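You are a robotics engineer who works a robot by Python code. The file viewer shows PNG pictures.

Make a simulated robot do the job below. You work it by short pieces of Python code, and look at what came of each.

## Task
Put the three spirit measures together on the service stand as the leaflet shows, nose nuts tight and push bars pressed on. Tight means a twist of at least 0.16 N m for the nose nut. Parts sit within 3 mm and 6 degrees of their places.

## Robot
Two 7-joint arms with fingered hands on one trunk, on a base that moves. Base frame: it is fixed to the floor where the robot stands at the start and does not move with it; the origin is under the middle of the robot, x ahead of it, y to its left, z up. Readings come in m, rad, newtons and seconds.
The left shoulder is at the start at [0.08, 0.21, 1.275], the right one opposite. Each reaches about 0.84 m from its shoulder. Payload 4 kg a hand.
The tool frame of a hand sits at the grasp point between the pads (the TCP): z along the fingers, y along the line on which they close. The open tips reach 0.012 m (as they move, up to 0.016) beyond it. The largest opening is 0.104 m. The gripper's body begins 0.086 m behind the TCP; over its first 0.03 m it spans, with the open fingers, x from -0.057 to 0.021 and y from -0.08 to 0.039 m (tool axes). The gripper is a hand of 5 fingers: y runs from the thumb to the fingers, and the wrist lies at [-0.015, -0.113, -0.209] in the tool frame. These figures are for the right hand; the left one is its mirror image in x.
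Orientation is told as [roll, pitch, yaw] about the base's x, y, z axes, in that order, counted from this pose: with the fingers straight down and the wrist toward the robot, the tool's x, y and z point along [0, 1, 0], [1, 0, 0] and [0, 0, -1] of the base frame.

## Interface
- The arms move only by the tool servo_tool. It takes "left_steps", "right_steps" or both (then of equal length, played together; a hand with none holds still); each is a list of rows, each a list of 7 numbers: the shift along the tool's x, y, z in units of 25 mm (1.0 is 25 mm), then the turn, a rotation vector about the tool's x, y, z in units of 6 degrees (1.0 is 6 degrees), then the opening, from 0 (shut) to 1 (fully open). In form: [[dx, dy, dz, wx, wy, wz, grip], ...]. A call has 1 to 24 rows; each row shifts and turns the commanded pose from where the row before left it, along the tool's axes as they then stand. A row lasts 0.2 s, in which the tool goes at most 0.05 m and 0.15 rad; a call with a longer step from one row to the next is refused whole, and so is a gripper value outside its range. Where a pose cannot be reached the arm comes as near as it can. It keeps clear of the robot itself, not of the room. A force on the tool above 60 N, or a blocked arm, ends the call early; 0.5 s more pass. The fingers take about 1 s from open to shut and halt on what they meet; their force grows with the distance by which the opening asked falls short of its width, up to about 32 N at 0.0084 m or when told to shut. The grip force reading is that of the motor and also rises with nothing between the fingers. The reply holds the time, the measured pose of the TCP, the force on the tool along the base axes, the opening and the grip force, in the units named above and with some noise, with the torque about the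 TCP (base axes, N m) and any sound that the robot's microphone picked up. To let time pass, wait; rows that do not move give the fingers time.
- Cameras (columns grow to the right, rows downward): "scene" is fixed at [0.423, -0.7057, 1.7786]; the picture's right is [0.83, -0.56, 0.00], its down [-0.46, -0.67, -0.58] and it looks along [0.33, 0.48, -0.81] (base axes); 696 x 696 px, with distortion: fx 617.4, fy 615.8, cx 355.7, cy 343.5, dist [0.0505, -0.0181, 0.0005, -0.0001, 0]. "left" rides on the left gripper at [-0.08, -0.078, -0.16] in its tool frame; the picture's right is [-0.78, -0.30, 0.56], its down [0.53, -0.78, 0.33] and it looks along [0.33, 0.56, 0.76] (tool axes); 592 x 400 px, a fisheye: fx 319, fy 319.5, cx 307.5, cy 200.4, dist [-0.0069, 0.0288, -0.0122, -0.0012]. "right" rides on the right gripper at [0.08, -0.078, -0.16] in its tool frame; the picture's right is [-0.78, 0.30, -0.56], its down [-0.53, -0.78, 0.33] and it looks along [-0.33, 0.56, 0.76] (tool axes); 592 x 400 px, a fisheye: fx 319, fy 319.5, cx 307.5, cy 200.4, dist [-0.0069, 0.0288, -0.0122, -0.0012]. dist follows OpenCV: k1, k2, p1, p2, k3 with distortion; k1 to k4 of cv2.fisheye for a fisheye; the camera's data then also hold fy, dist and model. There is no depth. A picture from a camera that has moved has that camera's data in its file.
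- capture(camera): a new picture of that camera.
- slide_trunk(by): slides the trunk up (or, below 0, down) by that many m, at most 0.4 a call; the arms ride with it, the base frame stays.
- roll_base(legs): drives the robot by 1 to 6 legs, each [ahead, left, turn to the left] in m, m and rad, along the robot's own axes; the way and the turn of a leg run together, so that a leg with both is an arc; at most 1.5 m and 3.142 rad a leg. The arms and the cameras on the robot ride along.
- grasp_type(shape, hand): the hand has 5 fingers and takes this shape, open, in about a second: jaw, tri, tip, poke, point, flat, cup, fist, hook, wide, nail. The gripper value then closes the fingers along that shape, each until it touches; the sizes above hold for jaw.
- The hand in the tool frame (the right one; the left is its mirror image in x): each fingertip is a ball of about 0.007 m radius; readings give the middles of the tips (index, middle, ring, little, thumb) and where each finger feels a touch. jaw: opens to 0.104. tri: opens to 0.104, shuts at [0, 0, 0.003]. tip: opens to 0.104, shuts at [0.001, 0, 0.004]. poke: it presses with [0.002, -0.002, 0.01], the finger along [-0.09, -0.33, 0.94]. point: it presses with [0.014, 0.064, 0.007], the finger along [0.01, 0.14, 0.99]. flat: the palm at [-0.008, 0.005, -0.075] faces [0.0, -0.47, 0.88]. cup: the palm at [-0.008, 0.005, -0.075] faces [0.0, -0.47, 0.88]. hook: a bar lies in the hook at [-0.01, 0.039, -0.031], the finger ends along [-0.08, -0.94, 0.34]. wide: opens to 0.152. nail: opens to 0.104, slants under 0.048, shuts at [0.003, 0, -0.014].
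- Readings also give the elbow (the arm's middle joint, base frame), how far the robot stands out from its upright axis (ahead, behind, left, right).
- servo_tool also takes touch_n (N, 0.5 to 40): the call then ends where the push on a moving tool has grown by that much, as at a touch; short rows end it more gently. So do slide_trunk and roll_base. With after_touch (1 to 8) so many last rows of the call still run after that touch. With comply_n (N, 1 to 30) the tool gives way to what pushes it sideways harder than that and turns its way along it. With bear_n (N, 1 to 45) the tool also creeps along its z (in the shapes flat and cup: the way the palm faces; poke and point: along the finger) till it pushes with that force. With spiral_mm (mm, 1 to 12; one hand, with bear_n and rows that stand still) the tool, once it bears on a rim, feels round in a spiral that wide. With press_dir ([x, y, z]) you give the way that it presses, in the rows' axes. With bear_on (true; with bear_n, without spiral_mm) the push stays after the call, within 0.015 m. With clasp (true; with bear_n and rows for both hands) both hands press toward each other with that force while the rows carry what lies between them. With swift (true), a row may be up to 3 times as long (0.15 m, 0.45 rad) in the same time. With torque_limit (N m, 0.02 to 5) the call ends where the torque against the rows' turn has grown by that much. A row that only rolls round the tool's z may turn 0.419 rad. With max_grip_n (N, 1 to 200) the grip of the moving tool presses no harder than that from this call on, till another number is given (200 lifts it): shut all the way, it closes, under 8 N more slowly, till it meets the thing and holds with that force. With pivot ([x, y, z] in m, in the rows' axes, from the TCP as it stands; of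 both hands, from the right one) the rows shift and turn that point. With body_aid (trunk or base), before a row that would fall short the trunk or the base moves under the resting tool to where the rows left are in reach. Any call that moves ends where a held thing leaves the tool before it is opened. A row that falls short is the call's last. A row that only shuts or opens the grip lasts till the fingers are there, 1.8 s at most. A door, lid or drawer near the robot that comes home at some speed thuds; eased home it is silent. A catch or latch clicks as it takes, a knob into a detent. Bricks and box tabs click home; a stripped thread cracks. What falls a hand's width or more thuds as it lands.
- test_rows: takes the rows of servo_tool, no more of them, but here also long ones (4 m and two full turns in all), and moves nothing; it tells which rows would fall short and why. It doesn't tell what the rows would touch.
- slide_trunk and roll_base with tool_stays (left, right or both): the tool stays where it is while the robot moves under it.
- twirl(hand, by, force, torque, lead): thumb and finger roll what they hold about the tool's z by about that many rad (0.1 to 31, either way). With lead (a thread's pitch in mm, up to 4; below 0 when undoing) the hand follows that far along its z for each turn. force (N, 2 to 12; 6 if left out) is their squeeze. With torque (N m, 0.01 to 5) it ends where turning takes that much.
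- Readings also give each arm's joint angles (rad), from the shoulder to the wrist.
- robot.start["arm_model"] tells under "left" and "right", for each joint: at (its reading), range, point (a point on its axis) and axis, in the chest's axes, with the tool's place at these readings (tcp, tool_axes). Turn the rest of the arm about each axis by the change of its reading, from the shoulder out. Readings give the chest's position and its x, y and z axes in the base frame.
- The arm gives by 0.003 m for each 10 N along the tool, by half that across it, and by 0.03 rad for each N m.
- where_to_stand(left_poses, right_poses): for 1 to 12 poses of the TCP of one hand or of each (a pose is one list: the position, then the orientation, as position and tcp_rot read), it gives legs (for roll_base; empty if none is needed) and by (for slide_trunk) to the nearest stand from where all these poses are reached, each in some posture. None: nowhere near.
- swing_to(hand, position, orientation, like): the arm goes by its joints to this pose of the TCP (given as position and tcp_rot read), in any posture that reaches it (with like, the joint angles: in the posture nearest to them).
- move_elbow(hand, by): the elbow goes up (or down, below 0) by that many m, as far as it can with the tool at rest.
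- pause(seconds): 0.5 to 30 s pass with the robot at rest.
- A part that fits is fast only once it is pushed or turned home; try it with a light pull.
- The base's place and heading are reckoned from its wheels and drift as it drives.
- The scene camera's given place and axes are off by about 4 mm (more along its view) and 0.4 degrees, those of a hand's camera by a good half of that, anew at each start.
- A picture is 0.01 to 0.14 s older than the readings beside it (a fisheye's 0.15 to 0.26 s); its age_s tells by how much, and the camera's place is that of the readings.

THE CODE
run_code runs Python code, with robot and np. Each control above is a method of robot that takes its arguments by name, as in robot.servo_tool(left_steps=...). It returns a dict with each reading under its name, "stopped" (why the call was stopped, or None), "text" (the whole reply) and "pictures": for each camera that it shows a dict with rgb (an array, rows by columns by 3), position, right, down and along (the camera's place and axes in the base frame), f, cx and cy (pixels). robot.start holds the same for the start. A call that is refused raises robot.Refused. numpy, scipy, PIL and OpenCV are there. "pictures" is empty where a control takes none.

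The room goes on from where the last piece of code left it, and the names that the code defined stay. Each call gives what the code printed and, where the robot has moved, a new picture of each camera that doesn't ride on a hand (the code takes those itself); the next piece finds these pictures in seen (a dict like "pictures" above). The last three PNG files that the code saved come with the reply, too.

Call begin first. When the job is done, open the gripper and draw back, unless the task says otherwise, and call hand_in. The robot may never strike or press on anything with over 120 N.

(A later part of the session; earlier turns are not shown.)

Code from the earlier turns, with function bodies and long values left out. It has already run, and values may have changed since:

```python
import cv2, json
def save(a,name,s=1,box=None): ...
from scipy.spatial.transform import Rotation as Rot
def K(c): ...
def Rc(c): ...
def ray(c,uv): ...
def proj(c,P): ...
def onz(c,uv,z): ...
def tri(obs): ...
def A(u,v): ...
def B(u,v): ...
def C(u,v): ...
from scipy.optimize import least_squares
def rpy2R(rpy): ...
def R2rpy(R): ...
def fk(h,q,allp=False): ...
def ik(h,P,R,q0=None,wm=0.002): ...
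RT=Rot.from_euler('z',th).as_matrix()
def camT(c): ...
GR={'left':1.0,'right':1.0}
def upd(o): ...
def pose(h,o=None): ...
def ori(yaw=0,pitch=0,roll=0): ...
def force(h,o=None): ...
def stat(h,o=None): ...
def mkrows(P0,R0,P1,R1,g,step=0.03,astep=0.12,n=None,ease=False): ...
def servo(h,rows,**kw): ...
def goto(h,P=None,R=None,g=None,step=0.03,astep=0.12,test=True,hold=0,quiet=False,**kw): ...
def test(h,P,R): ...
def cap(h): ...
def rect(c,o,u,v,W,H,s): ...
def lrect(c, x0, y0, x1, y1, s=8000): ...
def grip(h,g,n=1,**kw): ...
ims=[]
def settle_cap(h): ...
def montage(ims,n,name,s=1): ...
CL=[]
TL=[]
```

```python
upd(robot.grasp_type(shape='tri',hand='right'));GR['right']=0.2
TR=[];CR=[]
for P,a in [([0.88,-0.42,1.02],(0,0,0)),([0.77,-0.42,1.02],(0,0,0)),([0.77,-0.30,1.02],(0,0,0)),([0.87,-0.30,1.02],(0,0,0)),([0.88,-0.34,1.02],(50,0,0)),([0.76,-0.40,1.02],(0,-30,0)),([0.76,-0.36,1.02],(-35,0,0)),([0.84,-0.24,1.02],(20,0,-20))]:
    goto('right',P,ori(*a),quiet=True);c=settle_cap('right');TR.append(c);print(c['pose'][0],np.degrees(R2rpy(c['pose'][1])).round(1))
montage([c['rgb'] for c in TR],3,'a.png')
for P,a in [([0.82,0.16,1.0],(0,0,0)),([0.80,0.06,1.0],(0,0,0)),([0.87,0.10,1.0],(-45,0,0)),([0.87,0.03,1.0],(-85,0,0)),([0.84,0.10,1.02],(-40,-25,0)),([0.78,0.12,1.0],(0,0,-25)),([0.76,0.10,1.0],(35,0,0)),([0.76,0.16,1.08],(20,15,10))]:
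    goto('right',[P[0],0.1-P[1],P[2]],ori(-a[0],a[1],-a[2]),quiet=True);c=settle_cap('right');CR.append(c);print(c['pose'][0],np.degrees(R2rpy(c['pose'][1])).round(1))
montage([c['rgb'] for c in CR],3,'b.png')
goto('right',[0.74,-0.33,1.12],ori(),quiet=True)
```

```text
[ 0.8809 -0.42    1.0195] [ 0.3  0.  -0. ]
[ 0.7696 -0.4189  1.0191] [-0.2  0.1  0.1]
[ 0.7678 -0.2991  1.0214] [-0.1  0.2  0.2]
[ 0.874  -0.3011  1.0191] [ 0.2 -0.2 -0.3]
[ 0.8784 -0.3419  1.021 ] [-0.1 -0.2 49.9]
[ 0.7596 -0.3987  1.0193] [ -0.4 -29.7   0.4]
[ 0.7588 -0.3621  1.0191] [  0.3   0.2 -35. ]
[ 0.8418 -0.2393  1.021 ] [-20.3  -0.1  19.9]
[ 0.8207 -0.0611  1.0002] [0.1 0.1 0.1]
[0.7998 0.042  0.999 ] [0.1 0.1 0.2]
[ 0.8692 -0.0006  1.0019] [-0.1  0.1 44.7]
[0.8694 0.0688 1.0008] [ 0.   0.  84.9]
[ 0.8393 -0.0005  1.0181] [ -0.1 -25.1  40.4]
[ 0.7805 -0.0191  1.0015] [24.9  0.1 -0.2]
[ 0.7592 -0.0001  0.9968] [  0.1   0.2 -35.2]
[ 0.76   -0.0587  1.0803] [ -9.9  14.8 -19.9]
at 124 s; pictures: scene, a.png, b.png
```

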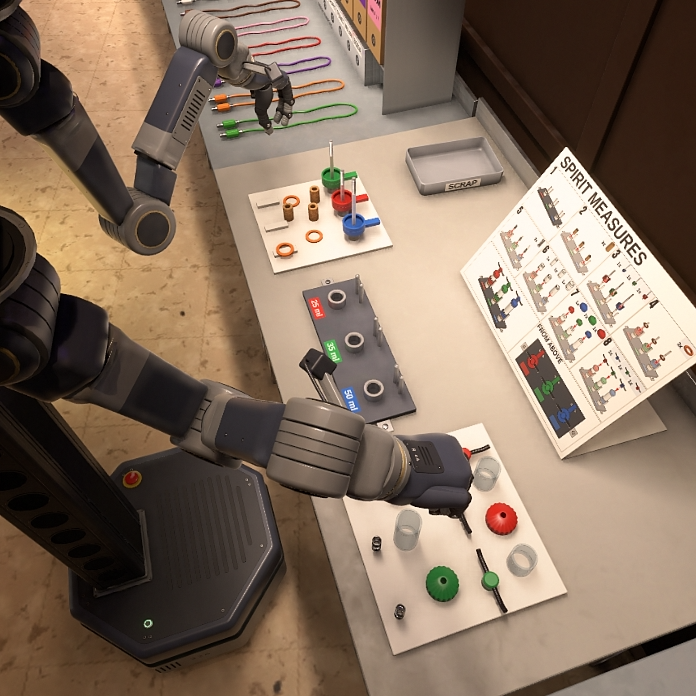

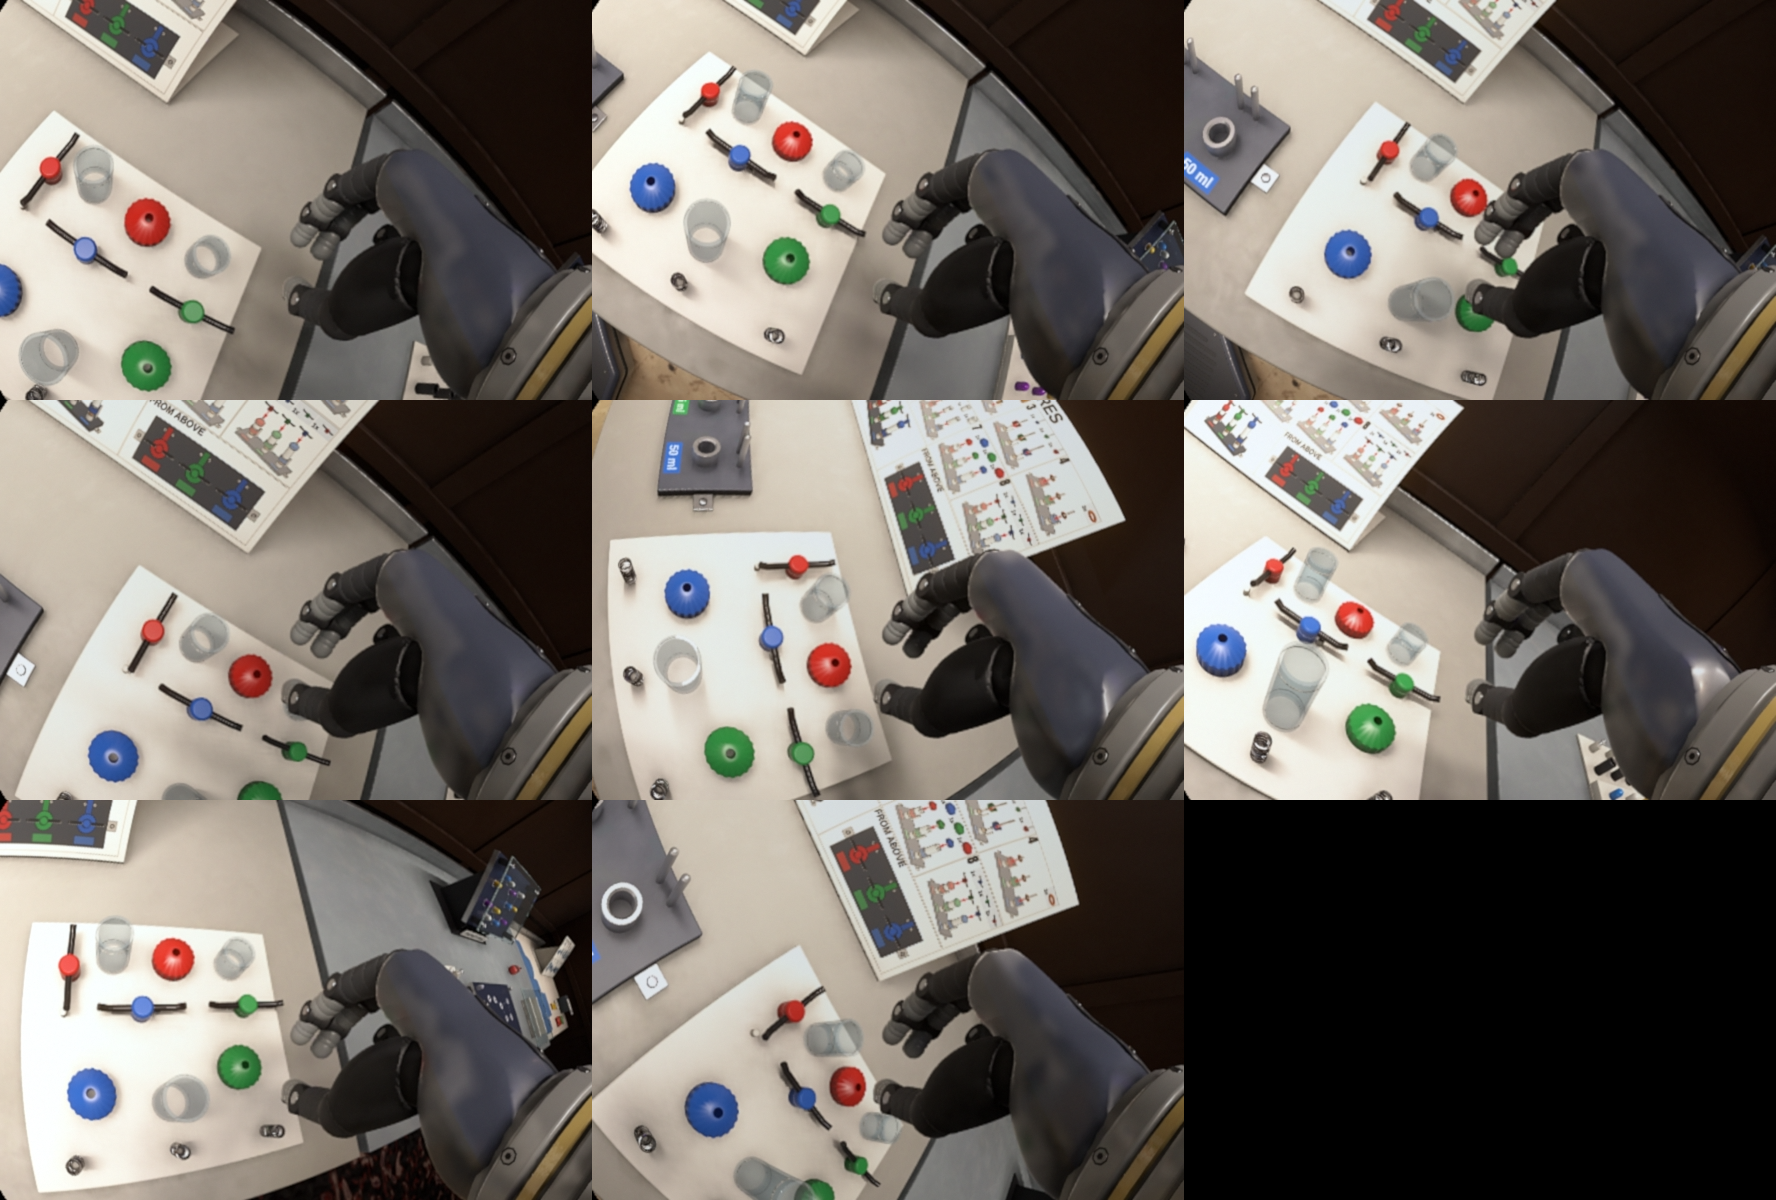

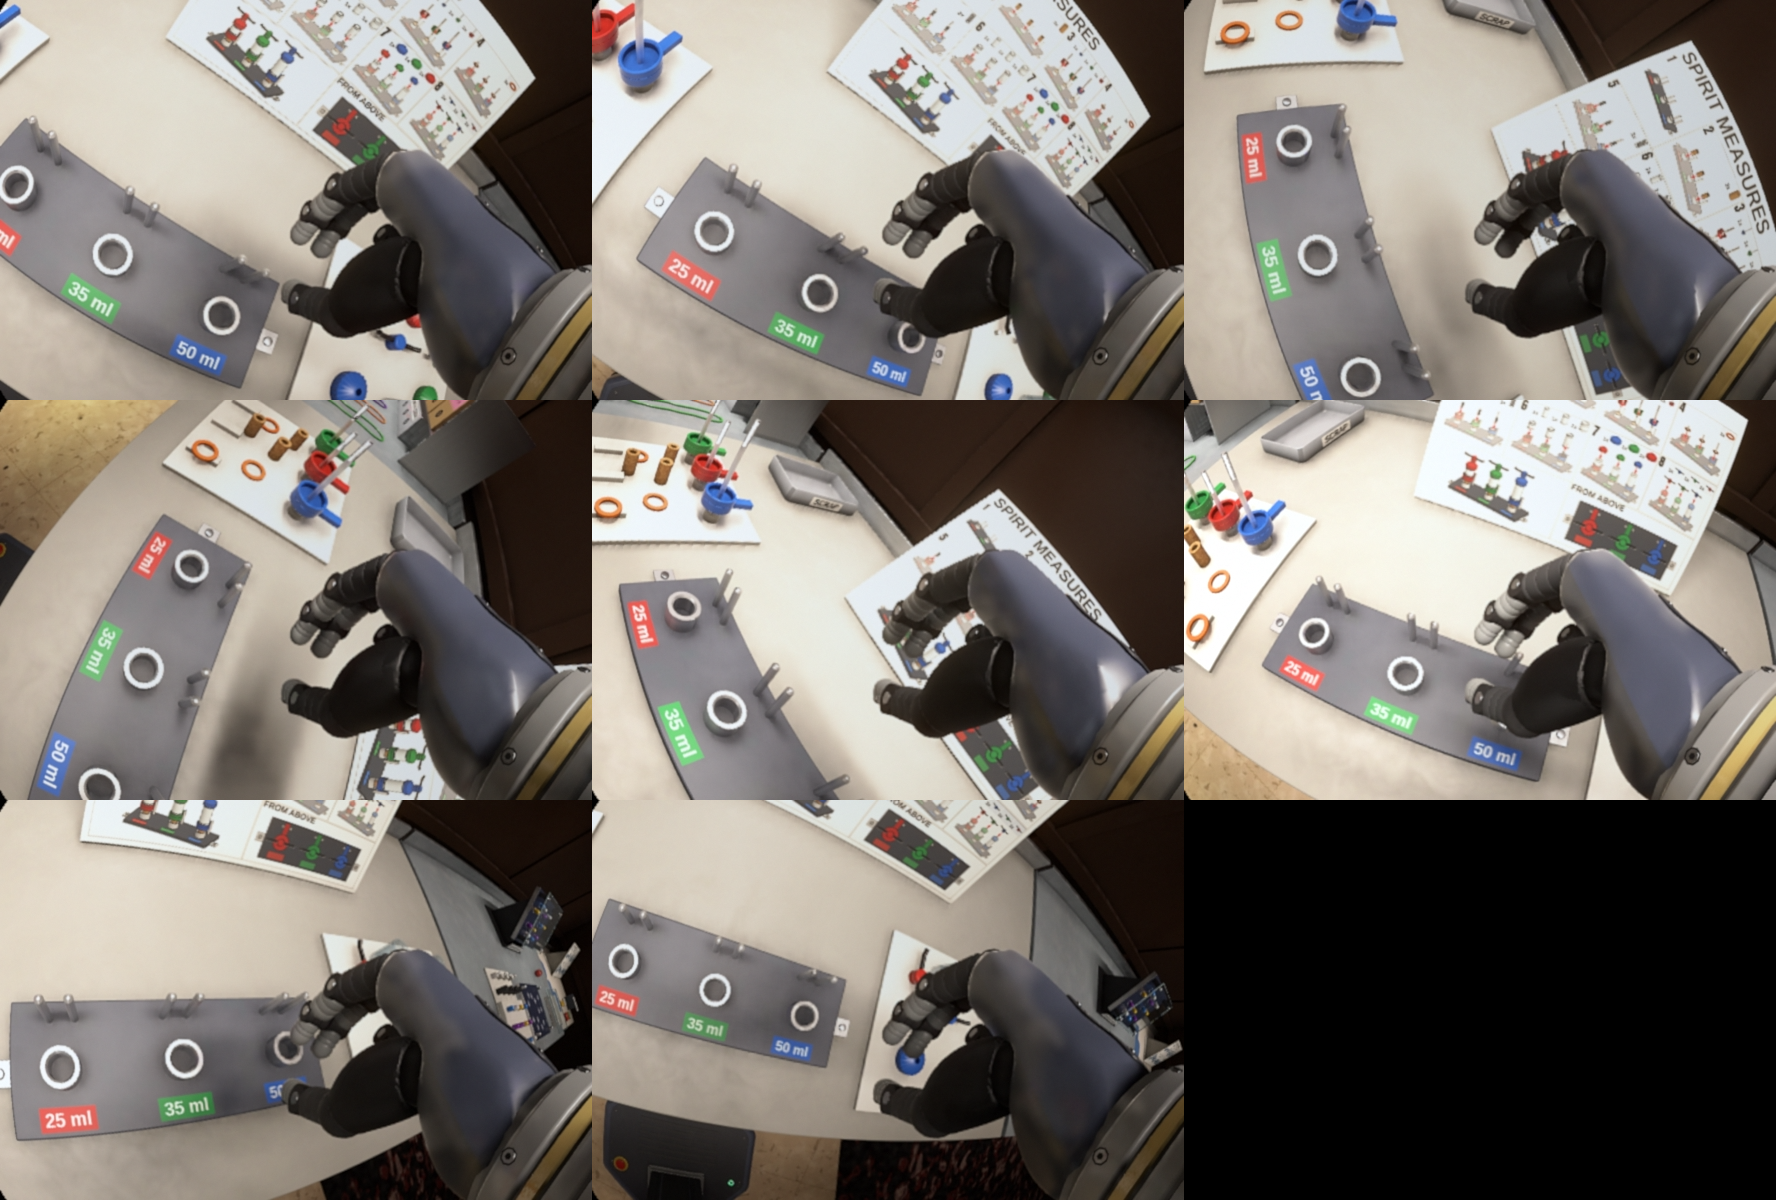

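```python
CAL={'left':np.zeros(6),'right':np.zeros(6)}
def cc(c,cal=None,d=None):
    if 'hand' not in c: return c
    x=CAL[c['hand']] if cal is None else cal
    Rt=c['pose'][1];c2=dict(c);R=Rc(c)@Rot.from_rotvec(x[3:]).as_matrix();p_=c['position']+Rt@x[:3]
    if d is None and cal is None: d=c.get('d')
    if d is not None:
        dR=Rot.from_rotvec(d[3:]).as_matrix();R=dR@R;p_=c['pose'][0]+dR@(p_-c['pose'][0])+d[:3]
    c2['position']=p_;c2['right'],c2['down'],c2['along']=R.T;c2.pop('hand');return c2
def top(c,P,half=0.03,s=5000):
    # picture up = +depth, picture right = -lateral
    n=int(round(half*s));a=(np.arange(2*n+1)-n)/s;U,V=np.meshgrid(a,a)
    Q=np.stack([P[0]-V,P[1]-U,np.full_like(U,P[2])],-1).reshape(-1,3)
    uv=proj(cc(c),Q).reshape(U.shape+(2,)).astype(np.float32)
    return cv2.remap(c['rgb'],uv[...,0],uv[...,1],cv2.INTER_CUBIC)
def handmask(cs):
    a=np.stack([c['rgb'].astype(float) for c in cs]).mean(-1)
    m=(np.percentile(a,75,axis=0)<125).astype(np.uint8)
    return m
SK=[RT.T@np.array(v) for v in([0.8116,-0.0653,0.884],[0.7804,-0.1697,0.884],[0.7509,-0.2729,0.884])]
print(SK)
montage([top(c,P,0.03,1800) for cs in(CL,CR) for P in SK for c in cs],8,'a.png',1.5)
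```

```text
[array([0.7984, 0.1595, 0.884 ]), array([0.797 , 0.0506, 0.884 ]), array([ 0.7969, -0.0567,  0.884 ])]
at 124 s; pictures: a.png
```

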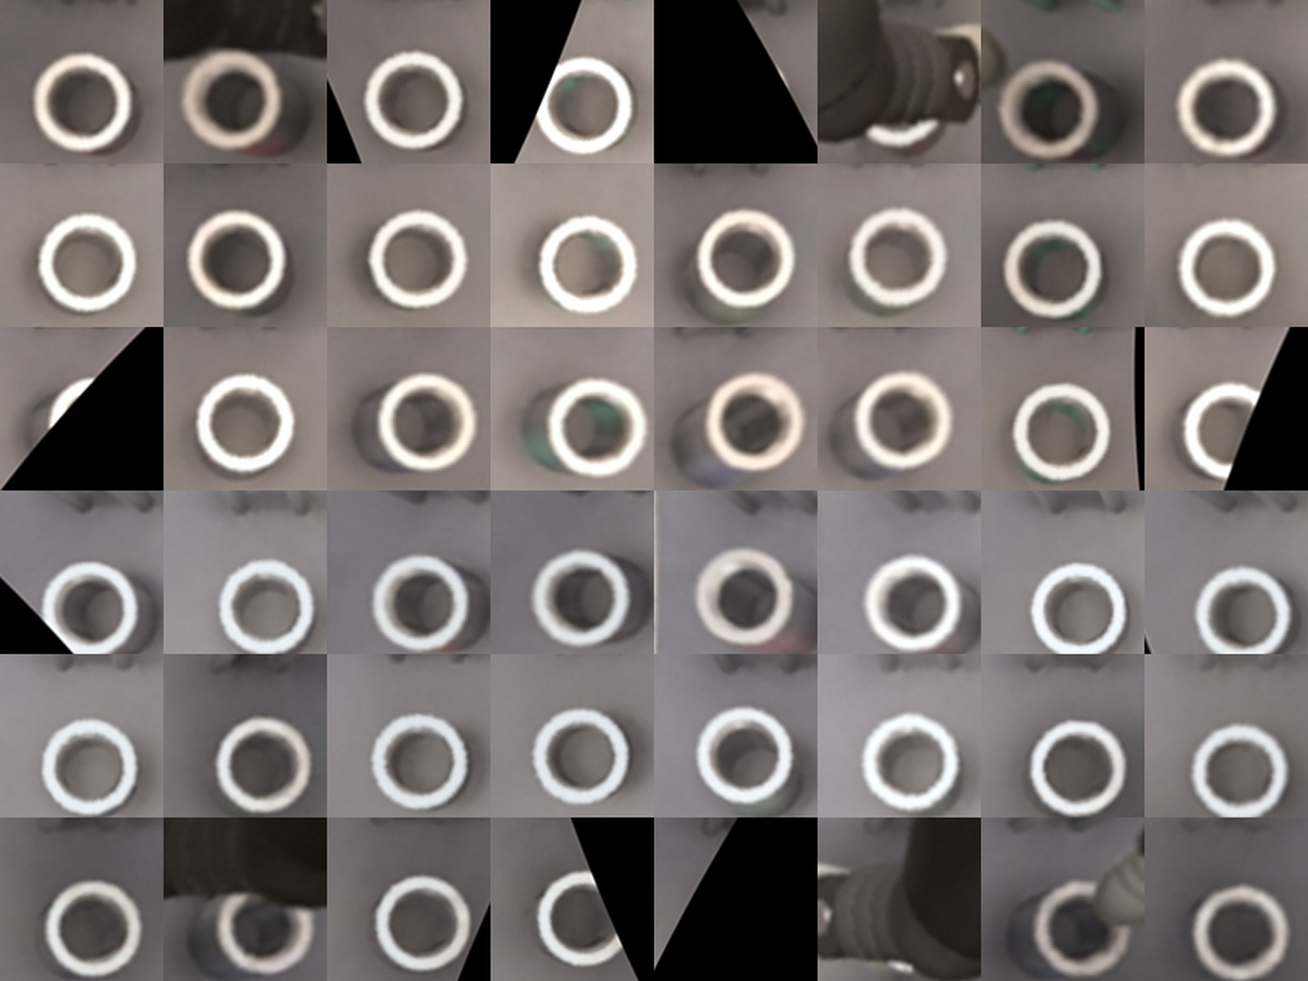

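```python
def subpix(m):
    _,mx,_,(x,y)=cv2.minMaxLoc(m);dx=dy=0
    if 0<x<m.shape[1]-1: a,b,c_=m[y,x-1:x+2];dx=.5*(a-c_)/(a-2*b+c_-1e-12)
    if 0<y<m.shape[0]-1: a,b,c_=m[y-1:y+2,x];dy=.5*(a-c_)/(a-2*b+c_-1e-12)
    return x+dx,y+dy,mx
FE=dict(gray=lambda im:im.astype(np.float32).mean(-1),dark=lambda im:-im.astype(np.float32).mean(-1),
  orange=lambda im:im[...,0].astype(np.float32)-im[...,2],
  red=lambda im:im[...,0].astype(np.float32)-im[...,1],
  green=lambda im:im[...,1].astype(np.float32)-im[...,0],
  blue=lambda im:im[...,2].astype(np.float32)-im[...,0])
def findann(c,P,ri,ro,fe='gray',search=0.012,s=4000,pad=0.002):
    n=int(round((ro+pad)*s));a=(np.arange(2*n+1)-n)/s;rr=np.hypot(*np.meshgrid(a,a))
    T=cv2.GaussianBlur(((rr>=ri)&(rr<=ro)).astype(np.float32),(0,0),0.0006*s);M=((rr<=ro+pad)&(rr>=ri-pad)).astype(np.float32)
    im=top(c,P,ro+pad+search,s);N=(im.shape[0]-1)//2
    m=cv2.matchTemplate(FE[fe](im),T,cv2.TM_CCOEFF_NORMED,mask=M);m[~np.isfinite(m)]=0;m[m>1]=0
    x,y,q=subpix(m);Q=np.array([P[0]-(y+n-N)/s,P[1]-(x+n-N)/s,P[2]])
    if (im[int(y):int(y)+2*n+1,int(x):int(x)+2*n+1].max(-1)[M>0]==0).any(): q=0
    return Q,q
def findrect(c,P,hw,hh,fe,search=0.012,s=4000,pad=0.003):
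    n=int(round((hw+pad)*s));k=int(round((hh+pad)*s));U,V=np.meshgrid((np.arange(2*n+1)-n)/s,(np.arange(2*k+1)-k)/s)
    T=cv2.GaussianBlur(((abs(U)<=hw)&(abs(V)<=hh)).astype(np.float32),(0,0),0.0006*s);M=(~((abs(U)<hw-0.002)&(abs(V)<hh-0.002))).astype(np.float32)
    im=top(c,P,max(hw,hh)+pad+search,s);N=(im.shape[0]-1)//2
    m=cv2.matchTemplate(FE[fe](im),T,cv2.TM_CCOEFF_NORMED,mask=M);m[~np.isfinite(m)]=0;m[m>1]=0
    x,y,q=subpix(m);Q=np.array([P[0]-(y+k-N)/s,P[1]-(x+n-N)/s,P[2]])
    if (im[int(y):int(y)+2*k+1,int(x):int(x)+2*n+1].max(-1)==0).any(): q=0
    return Q,q
save(top(CR[6],[0.79,0.08,0.872],0.12,4000),'a.png')
save(top(TL[1],[0.82,0.39,0.868],0.14,4000),'b.png')
save(top(TR[1],[0.82,-0.30,0.868],0.15,4000),'c.png')
```

```text
at 124 s; pictures: a.png, b.png, c.png
```

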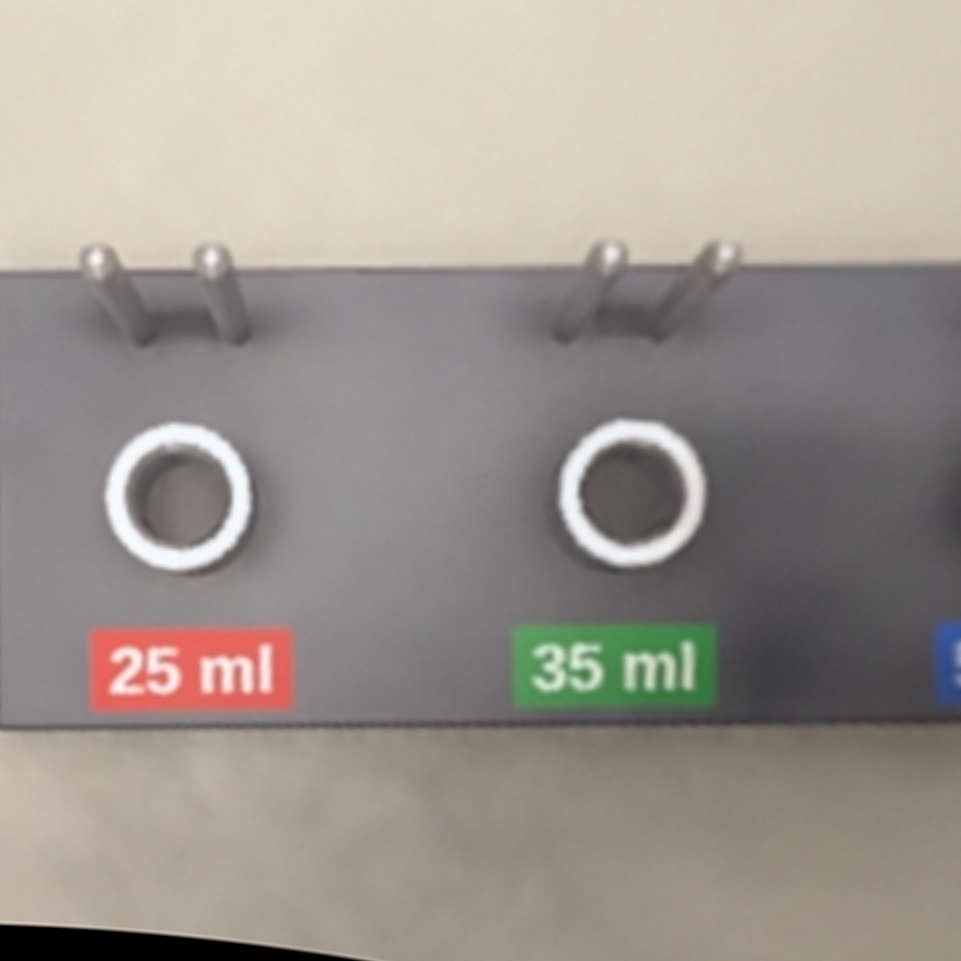

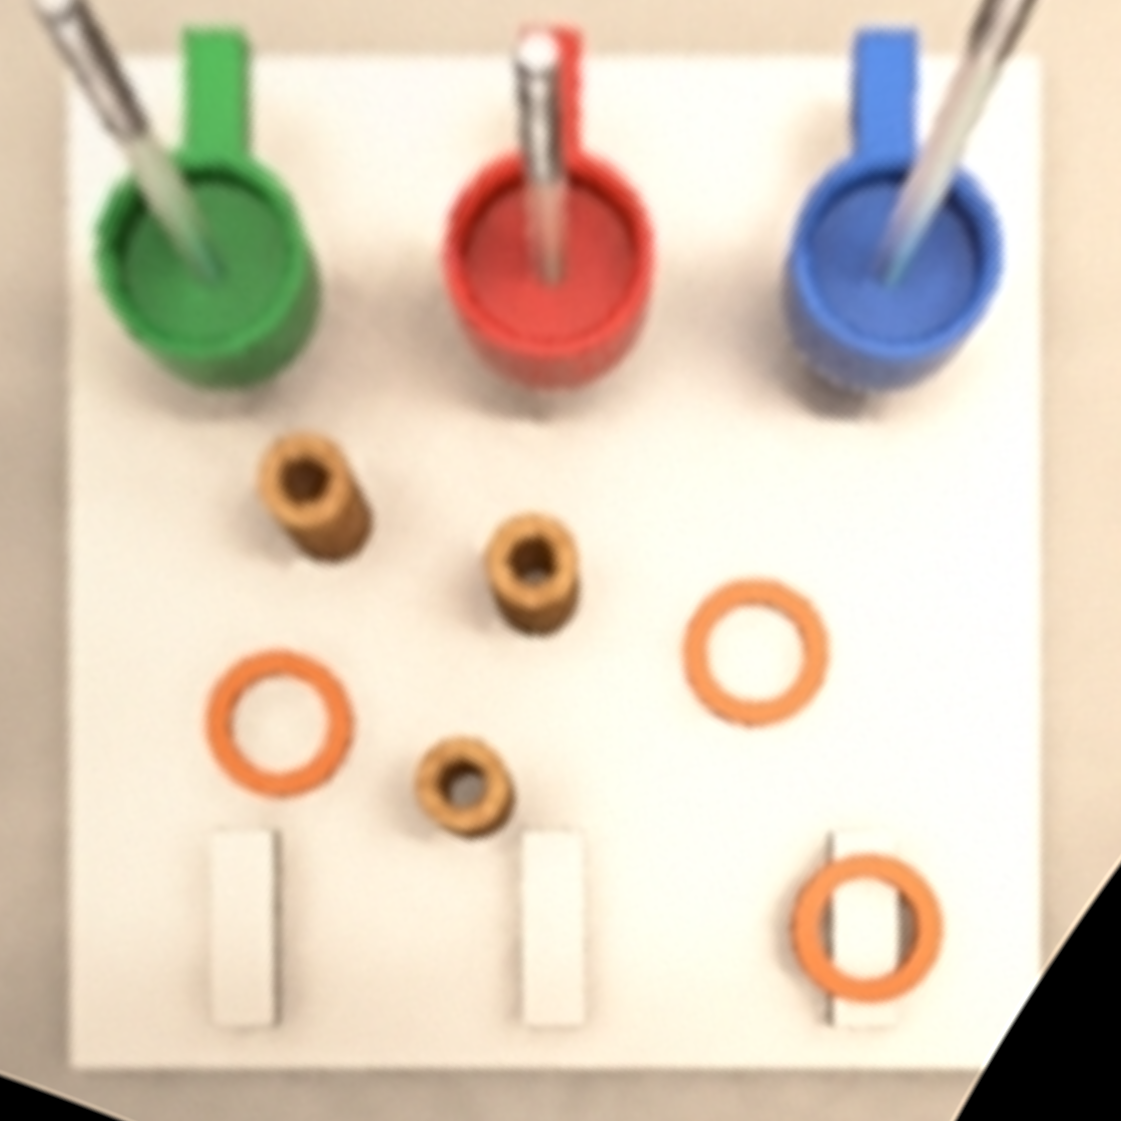

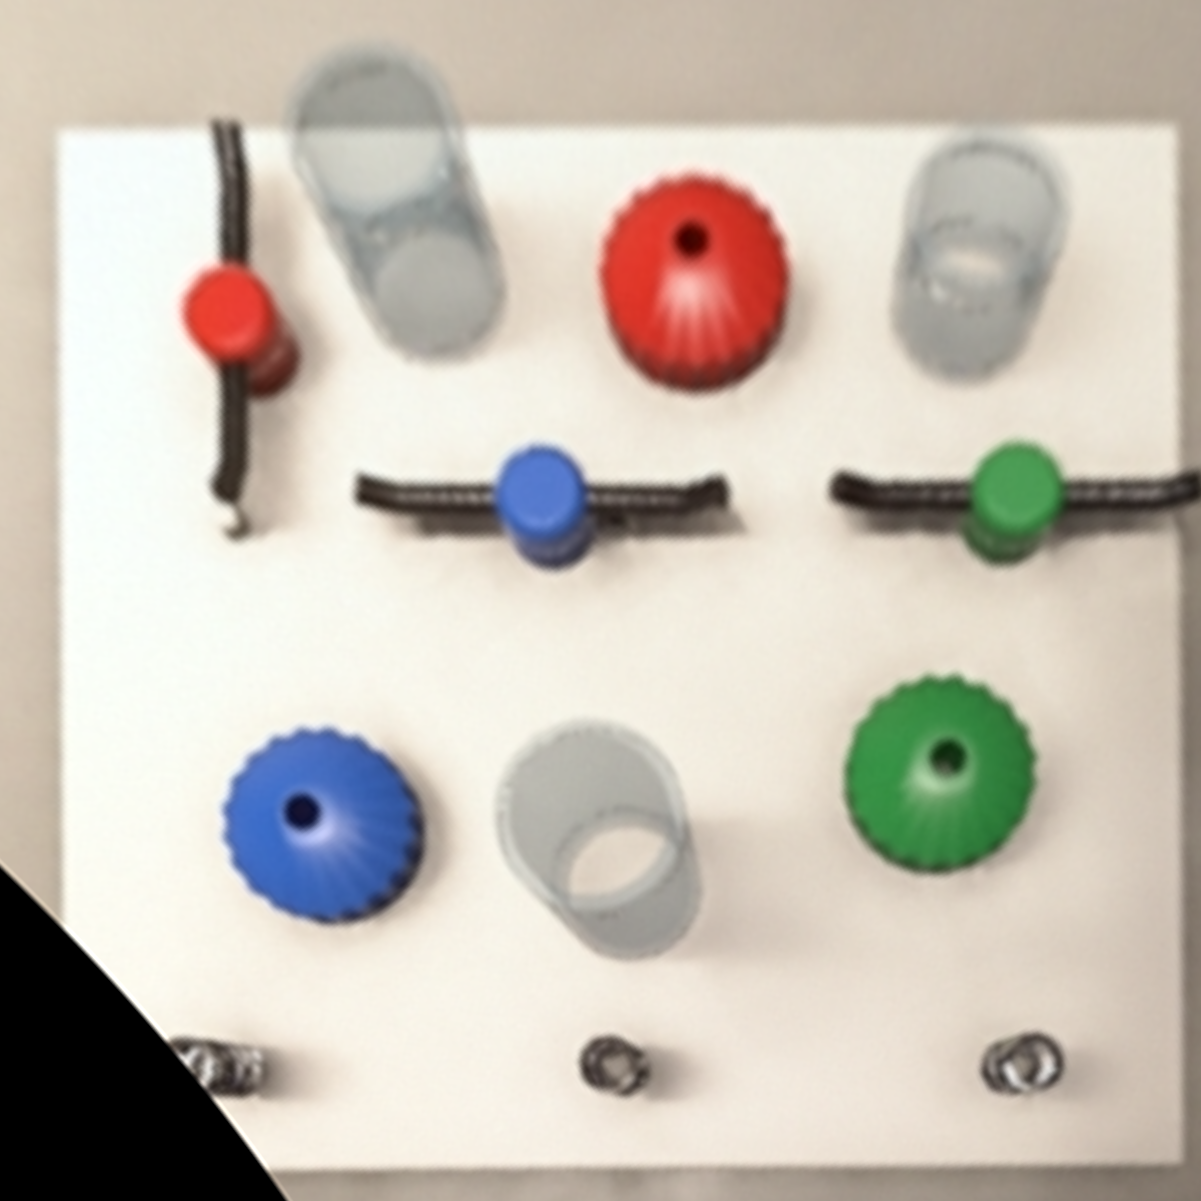

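```python
def px(P0,half,u,v,z=None,s=4000): return np.array([P0[0]+half-v/s,P0[1]+half-u/s,P0[2] if z is None else z])
LM={}
for i,l_ in enumerate((0.156,0.0505,-0.055)):
    LM['s%d'%i]=dict(P=np.array([0.789,l_,0.888]),f=lambda c,P:findann(c,P,0.012,0.017,'gray',0.008),q=0.75)
    LM['l%d'%i]=dict(P=np.array([0.746,l_,0.871]),f=(lambda c,P,fe=('red','green','blue')[i]:findrect(c,P,0.025,0.010,fe,0.008)),q=0.85)
for i,(u,v,z) in enumerate(((280,724,0.868),(756,652,0.868),(868,928,0.874))):
    LM['ring%d'%i]=dict(P=px([0.82,0.39,0.868],0.14,u,v,z),f=lambda c,P:findann(c,P,0.012,0.018,'orange',0.008),q=0.85)
for n,(u,v) in dict(hr=(696,280),hg=(938,776),hb=(330,830)).items():
    LM[n]=dict(P=px([0.82,-0.30,0.868],0.15,u,v,0.894),f=lambda c,P:findann(c,P,0.0,0.0038,'dark',0.008),q=0.8)
for n,(u,v,fe) in dict(br=(268,365,'red'),bg=(1000,535,'green'),bb=(556,536,'blue')).items():
    LM[n]=dict(P=px([0.82,-0.30,0.868],0.15,u,v,0.894),f=None)
ALL=CL+TL+TR+CR
def visible(c,P,mg=15):
    u,v=proj(cc(c),P);return mg<u<592-mg and mg<v<400-mg and (P-c['position'])@c['along']>0.05
def detect():
    obs=[]
    for n,m in LM.items():
        if m['f'] is None: continue
        for i,c in enumerate(ALL):
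            if not visible(c,m['P']) or np.linalg.norm(m['P']-c['position'])>0.45: continue
            Q,q=m['f'](c,m['P'])
            if q>m['q']: obs.append((n,i,proj(cc(c),Q),q))
    return obs
def BA(obs,sp=0.0004,sr=0.0015):
    names=sorted(set(o_[0] for o_ in obs));ni={n:k for k,n in enumerate(names)};nI=len(ALL)
    byi={}
    for n,i,uv,q in obs: byi.setdefault(i,[]).append((ni[n],uv))
    def f(x,ret=False):
        cal={'left':x[:6],'right':x[6:12]};D=x[12:12+6*nI].reshape(-1,6);Ps=x[12+6*nI:].reshape(-1,3);r=[]
        for i,l_ in byi.items():
            c=cc(ALL[i],cal[ALL[i]['hand']],D[i]);r.append((proj(c,Ps[[k for k,_ in l_]])-np.array([u for _,u in l_])).ravel()/0.25)
        r=np.concatenate(r)
        if ret:return r*0.25
        return np.r_[r,(D/np.r_[[sp]*3,[sr]*3]).ravel(),x[:12]/np.tile([.0025]*3+[.0045]*3,2)]
    x0=np.r_[CAL['left'],CAL['right'],np.zeros(6*nI),np.concatenate([LM[n]['P'] for n in names])]
    s=least_squares(f,x0,loss='soft_l1',f_scale=2,x_scale=1e-3,max_nfev=30);x=s.x
    CAL['left'],CAL['right']=x[:6],x[6:12];D=x[12:12+6*nI].reshape(-1,6)
    for i,c in enumerate(ALL):c['d']=D[i]
    cov=np.linalg.inv(s.jac.T@s.jac+1e-6*np.eye(len(x)));sd=np.sqrt(np.diag(cov))
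    for n in names:LM[n]['P']=x[12+6*nI:].reshape(-1,3)[ni[n]];print(n,LM[n]['P'],sum(o_[0]==n for o_ in obs),sd[12+6*nI:].reshape(-1,3)[ni[n]])
    r=f(x,True);print('rms px',r.std(),'max',abs(r).max(),'D sd',D.std(0));print(CAL,sd[:12])
for it in range(2):
    obs=detect();BA(obs)
```

```text
hb [ 0.7662 -0.2306  0.8915] 10 [0.0003 0.0003 0.0006]
hg [ 0.7784 -0.38    0.8917] 5 [0.0004 0.0004 0.0007]
hr [ 0.8983 -0.3208  0.8909] 8 [0.0004 0.0003 0.0007]
l0 [0.7465 0.1531 0.8728] 12 [0.0002 0.0003 0.0006]
l1 [0.7467 0.0482 0.8729] 16 [0.0002 0.0002 0.0006]
l2 [ 0.747  -0.0568  0.8726] 11 [0.0002 0.0003 0.0006]
ring0 [0.7759 0.4554 0.8707] 6 [0.0004 0.0004 0.0006]
ring1 [0.7936 0.3393 0.8702] 11 [0.0003 0.0003 0.0005]
ring2 [0.7262 0.3134 0.8783] 7 [0.0003 0.0003 0.0006]
s0 [0.7865 0.1534 0.8916] 15 [0.0002 0.0002 0.0005]
s1 [0.7868 0.0483 0.8919] 16 [0.0002 0.0002 0.0006]
s2 [ 0.7871 -0.0568  0.8914] 13 [0.0002 0.0002 0.0006]
rms px 0.11580420780719697 max 0.421687253814099 D sd [0.0006 0.0004 0.0003 0.0009 0.0009 0.0008]
{'left': array([-0.0015, -0.0013,  0.0059,  0.0013,  0.0016, -0.0033]), 'right': array([ 0.0033,  0.0029,  0.001 , -0.0036,  0.0019,  0.0009])} [0.0005 0.0005 0.0005 0.0016 0.0015 0.001  0.0005 0.0005 0.0005 0.0014 0.0015 0.001 ]
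hb [ 0.7662 -0.2306  0.8914] 10 [0.0003 0.0003 0.0006]
hg [ 0.7784 -0.3801  0.8916] 5 [0.0004 0.0004 0.0007]
hr [ 0.8984 -0.3208  0.8908] 8 [0.0004 0.0003 0.0007]
l0 [0.7465 0.153  0.873 ] 12 [0.0002 0.0003 0.0006]
l1 [0.7467 0.0482 0.873 ] 16 [0.0002 0.0002 0.0006]
l2 [ 0.747  -0.0569  0.8726] 11 [0.0002 0.0003 0.0006]
ring0 [0.7759 0.4554 0.8708] 6 [0.0003 0.0004 0.0006]
ring1 [0.7936 0.3393 0.8703] 11 [0.0003 0.0003 0.0005]
ring2 [0.7262 0.3135 0.8783] 8 [0.0003 0.0003 0.0006]
s0 [0.7865 0.1533 0.8919] 15 [0.0002 0.0002 0.0005]
s1 [0.7868 0.0483 0.8921] 16 [0.0002 0.0002 0.0006]
s2 [ 0.7871 -0.0567  0.892 ] 12 [0.0002 0.0002 0.0006]
rms px 0.11032719863914213 max 0.4708354409658284 D sd [0.0006 0.0004 0.0003 0.0009 0.001  0.0008]
{'left': array([-0.0014, -0.0011,  0.006 ,  0.0011,  0.0021, -0.0033]), 'right': array([ 0.0032,  0.003 ,  0.001 , -0.0037,  0.0016,  0.001 ])} [0.0004 0.0005 0.0005 0.0016 0.0015 0.001  0.0005 0.0005 0.0005 0.0014 0.0015 0.001 ]
at 124 s; pictures: none, as the robot has not moved
```

```python
def locate(cs,P,f,qmin=0.7,it=3,verbose=True,name=''):
    P=np.array(P,float)
    for k in range(it):
        ob=[]
        for c in cs:
            if not visible(c,P):continue
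            Q,q=f(c,P)
            if q>qmin:ob.append((cc(c),proj(cc(c),Q)))
        if len(ob)<2: print(name,'too few');return P
        while True:
            P,e=tri(ob);e=np.linalg.norm(e,axis=1)
            if e.max()>1.2 and len(ob)>2: ob.pop(int(e.argmax()))
            else:break
    if verbose:print(name,P,len(ob),e.round(1))
    return P
def side(c,P,z0,z1,hw=0.04,s=5000,grid=True,dirv=None):
    c_=cc(c);d=np.array(P[:2])-c_['position'][:2] if dirv is None else np.array(dirv,float);d/=np.linalg.norm(d);u=np.array([d[1],-d[0],0])
    im=rect(c_,np.array([P[0],P[1],z0])-u*hw,u,np.array([0,0,1.]),2*hw,z1-z0,s).copy()
    if grid:
        for zz in np.arange(np.ceil(z0*100),z1*100):
            y=int(round((z1-zz/100)*s));cv2.line(im,(0,y),(14,y),(0,0,255),1);cv2.putText(im,'%d'%round(zz*10),(15,y+4),0,0.4,(0,0,255),1)
        cv2.line(im,(int(hw*s),0),(int(hw*s),12),(0,0,255),1);cv2.line(im,(int(hw*s),im.shape[0]-12),(int(hw*s),im.shape[0]),(0,0,255),1)
    return im
def oldpt(c,P0,half,u,v,z): # pixel in the uncalibrated top views -> 3D at height z
    c0=cc(c,np.zeros(6));return onz(cc(c),proj(c0,px(P0,half,u,v)),z)
PL=lambda u,v,z:oldpt(TL[1],[0.82,0.39,0.868],0.14,u,v,z)
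PR=lambda u,v,z:oldpt(TR[1],[0.82,-0.30,0.868],0.15,u,v,z)
OB={}
for i,(u,v) in enumerate(((305,480),(533,560),(463,785))):
    OB['cork%d'%i]=locate(TL,PL(u,v,0.90),lambda c,P:findann(c,P,0.005,0.0102,'orange',0.005,pad=0.001),0.5,name='cork')
for n,(u,v,fe) in dict(g=(200,250,'green'),r=(549,253,'red'),b=(897,255,'blue')).items():
    OB['body'+n]=locate(TL,PL(u,v,0.91),lambda c,P:findann(c,P,0.0,0.023,fe,0.005,pad=0.002),0.5,name='body'+n)
for n,(u,v,fe) in dict(r=(228,308,'red'),g=(1018,485,'green'),b=(542,487,'blue')).items():
    OB['bar'+n]=locate(TR,PR(u,v,0.895),lambda c,P:findann(c,P,0.0,0.010,fe,0.005,pad=0.002),0.5,name='bar'+n)
montage([side(c,OB['body'+n],0.85,1.04,0.045,4000) for c in(TL[6],) for n in 'grb']+[side(CR[1],OB['bodyb'],0.85,1.04,0.045,4000)],4,'a.png')
montage([side(TL[6],OB['cork%d'%i],0.855,0.92,0.025,6000) for i in range(3)]+[side(TL[6],LM['ring%d'%i]['P'],0.855,0.92,0.025,6000) for i in range(3)],3,'b.png')
```

```text
cork [0.8254 0.443  0.9011] 6 [0.3 0.2 0.3 0.1 0.2 0.2]
cork [0.8079 0.3926 0.9006] 8 [0.1 0.1 0.4 0.6 0.1 0.3 0.6 0.4]
cork [0.7582 0.4081 0.9005] 7 [0.2 0.1 0.4 0.1 0.4 0.4 0.3]
bodyg [0.8715 0.4644 0.894 ] 3 [0.7 0.5 0.2]
bodyr [0.8707 0.3888 0.9116] 6 [0.1 0.3 0.5 0.4 0.3 0.3]
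bodyb [0.8714 0.3138 0.9108] 7 [0.2 0.2 0.3 0.3 0.1 0.3 0.2]
barr [ 0.8849 -0.2115  0.8852] 8 [0.3 0.3 0.4 0.3 0.1 0.3 0.6 0.5]
barg [ 0.8429 -0.3969  0.8855] 8 [0.2 0.6 0.2 0.9 0.3 0.4 0.2 0.5]
barb [ 0.8421 -0.2847  0.8854] 8 [0.3 0.2 0.3 0.6 0.1 0.4 0.3 0.2]
at 124 s; pictures: a.png, b.png
```

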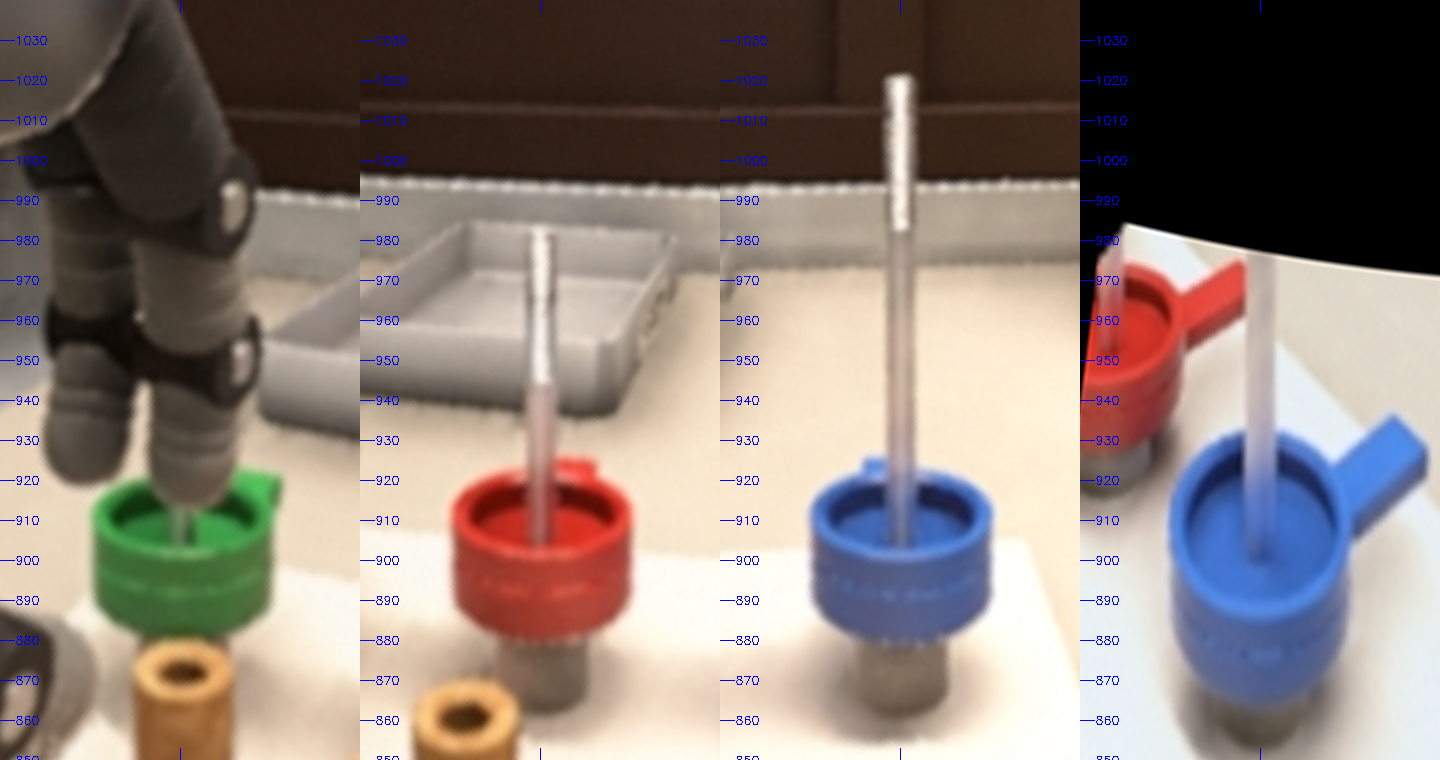

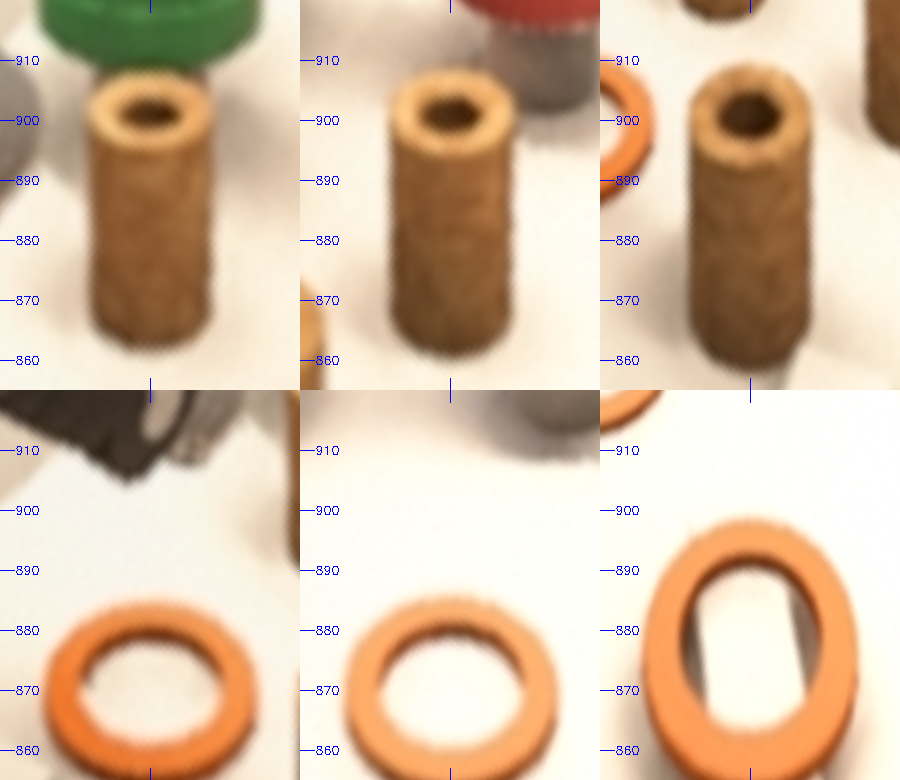

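```python
Z0=0.867
for n,(u,v) in dict(g=(440,295),r=(961,314),b=(633,892)).items(): OB['glass'+n]=PR(u,v,Z0)
for i,(u,v) in enumerate(((240,1068),(622,1068),(1008,1068))): OB['spring%d'%i]=PR(u,v,Z0)
for k,v in OB.items():print(k,v)
montage([side(c,OB['glass'+n],0.85,0.97,0.03,4000) for c in(TR[5],TR[7]) for n in 'rgb']+[side(c,OB['glass'+n],0.85,0.97,0.03,4000) for c in(CL[3],CL[4]) for n in 'rgb'],6,'a.png')
montage([side(c,OB['spring%d'%i],0.855,0.925,0.025,5000) for c,i in((CL[2],0),(CL[3],0),(CL[3],1),(TR[5],1),(TR[2],2),(TR[7],0))]+[side(c,LM[n]['P'],0.855,0.925,0.025,5000) for c,n in((CL[2],'hb'),(CL[3],'hb'),(TR[5],'hr'),(TR[5],'hg'),(CL[4],'hr'),(CR[1],'hb'))],6,'b.png')
montage([side(c,OB[n],0.855,0.915,0.055,6000,dirv=d) for c,n,d in((CL[2],'barr',(0,-1)),(CL[4],'barr',(0,-1)),(TR[5],'barb',(1,0)),(TR[5],'barg',(1,0)))],2,'c.png')
```

```text
cork0 [0.8254 0.443  0.9011]
cork1 [0.8079 0.3926 0.9006]
cork2 [0.7582 0.4081 0.9005]
bodyg [0.8715 0.4644 0.894 ]
bodyr [0.8707 0.3888 0.9116]
bodyb [0.8714 0.3138 0.9108]
barr [ 0.8849 -0.2115  0.8852]
barg [ 0.8429 -0.3969  0.8855]
barb [ 0.8421 -0.2847  0.8854]
glassg [ 0.9012 -0.257   0.867 ]
glassr [ 0.8959 -0.3874  0.867 ]
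glassb [ 0.7515 -0.3047  0.867 ]
spring0 [ 0.7078 -0.2062  0.867 ]
spring1 [ 0.7075 -0.3018  0.867 ]
spring2 [ 0.7071 -0.3984  0.867 ]
at 124 s; pictures: a.png, b.png, c.png
```

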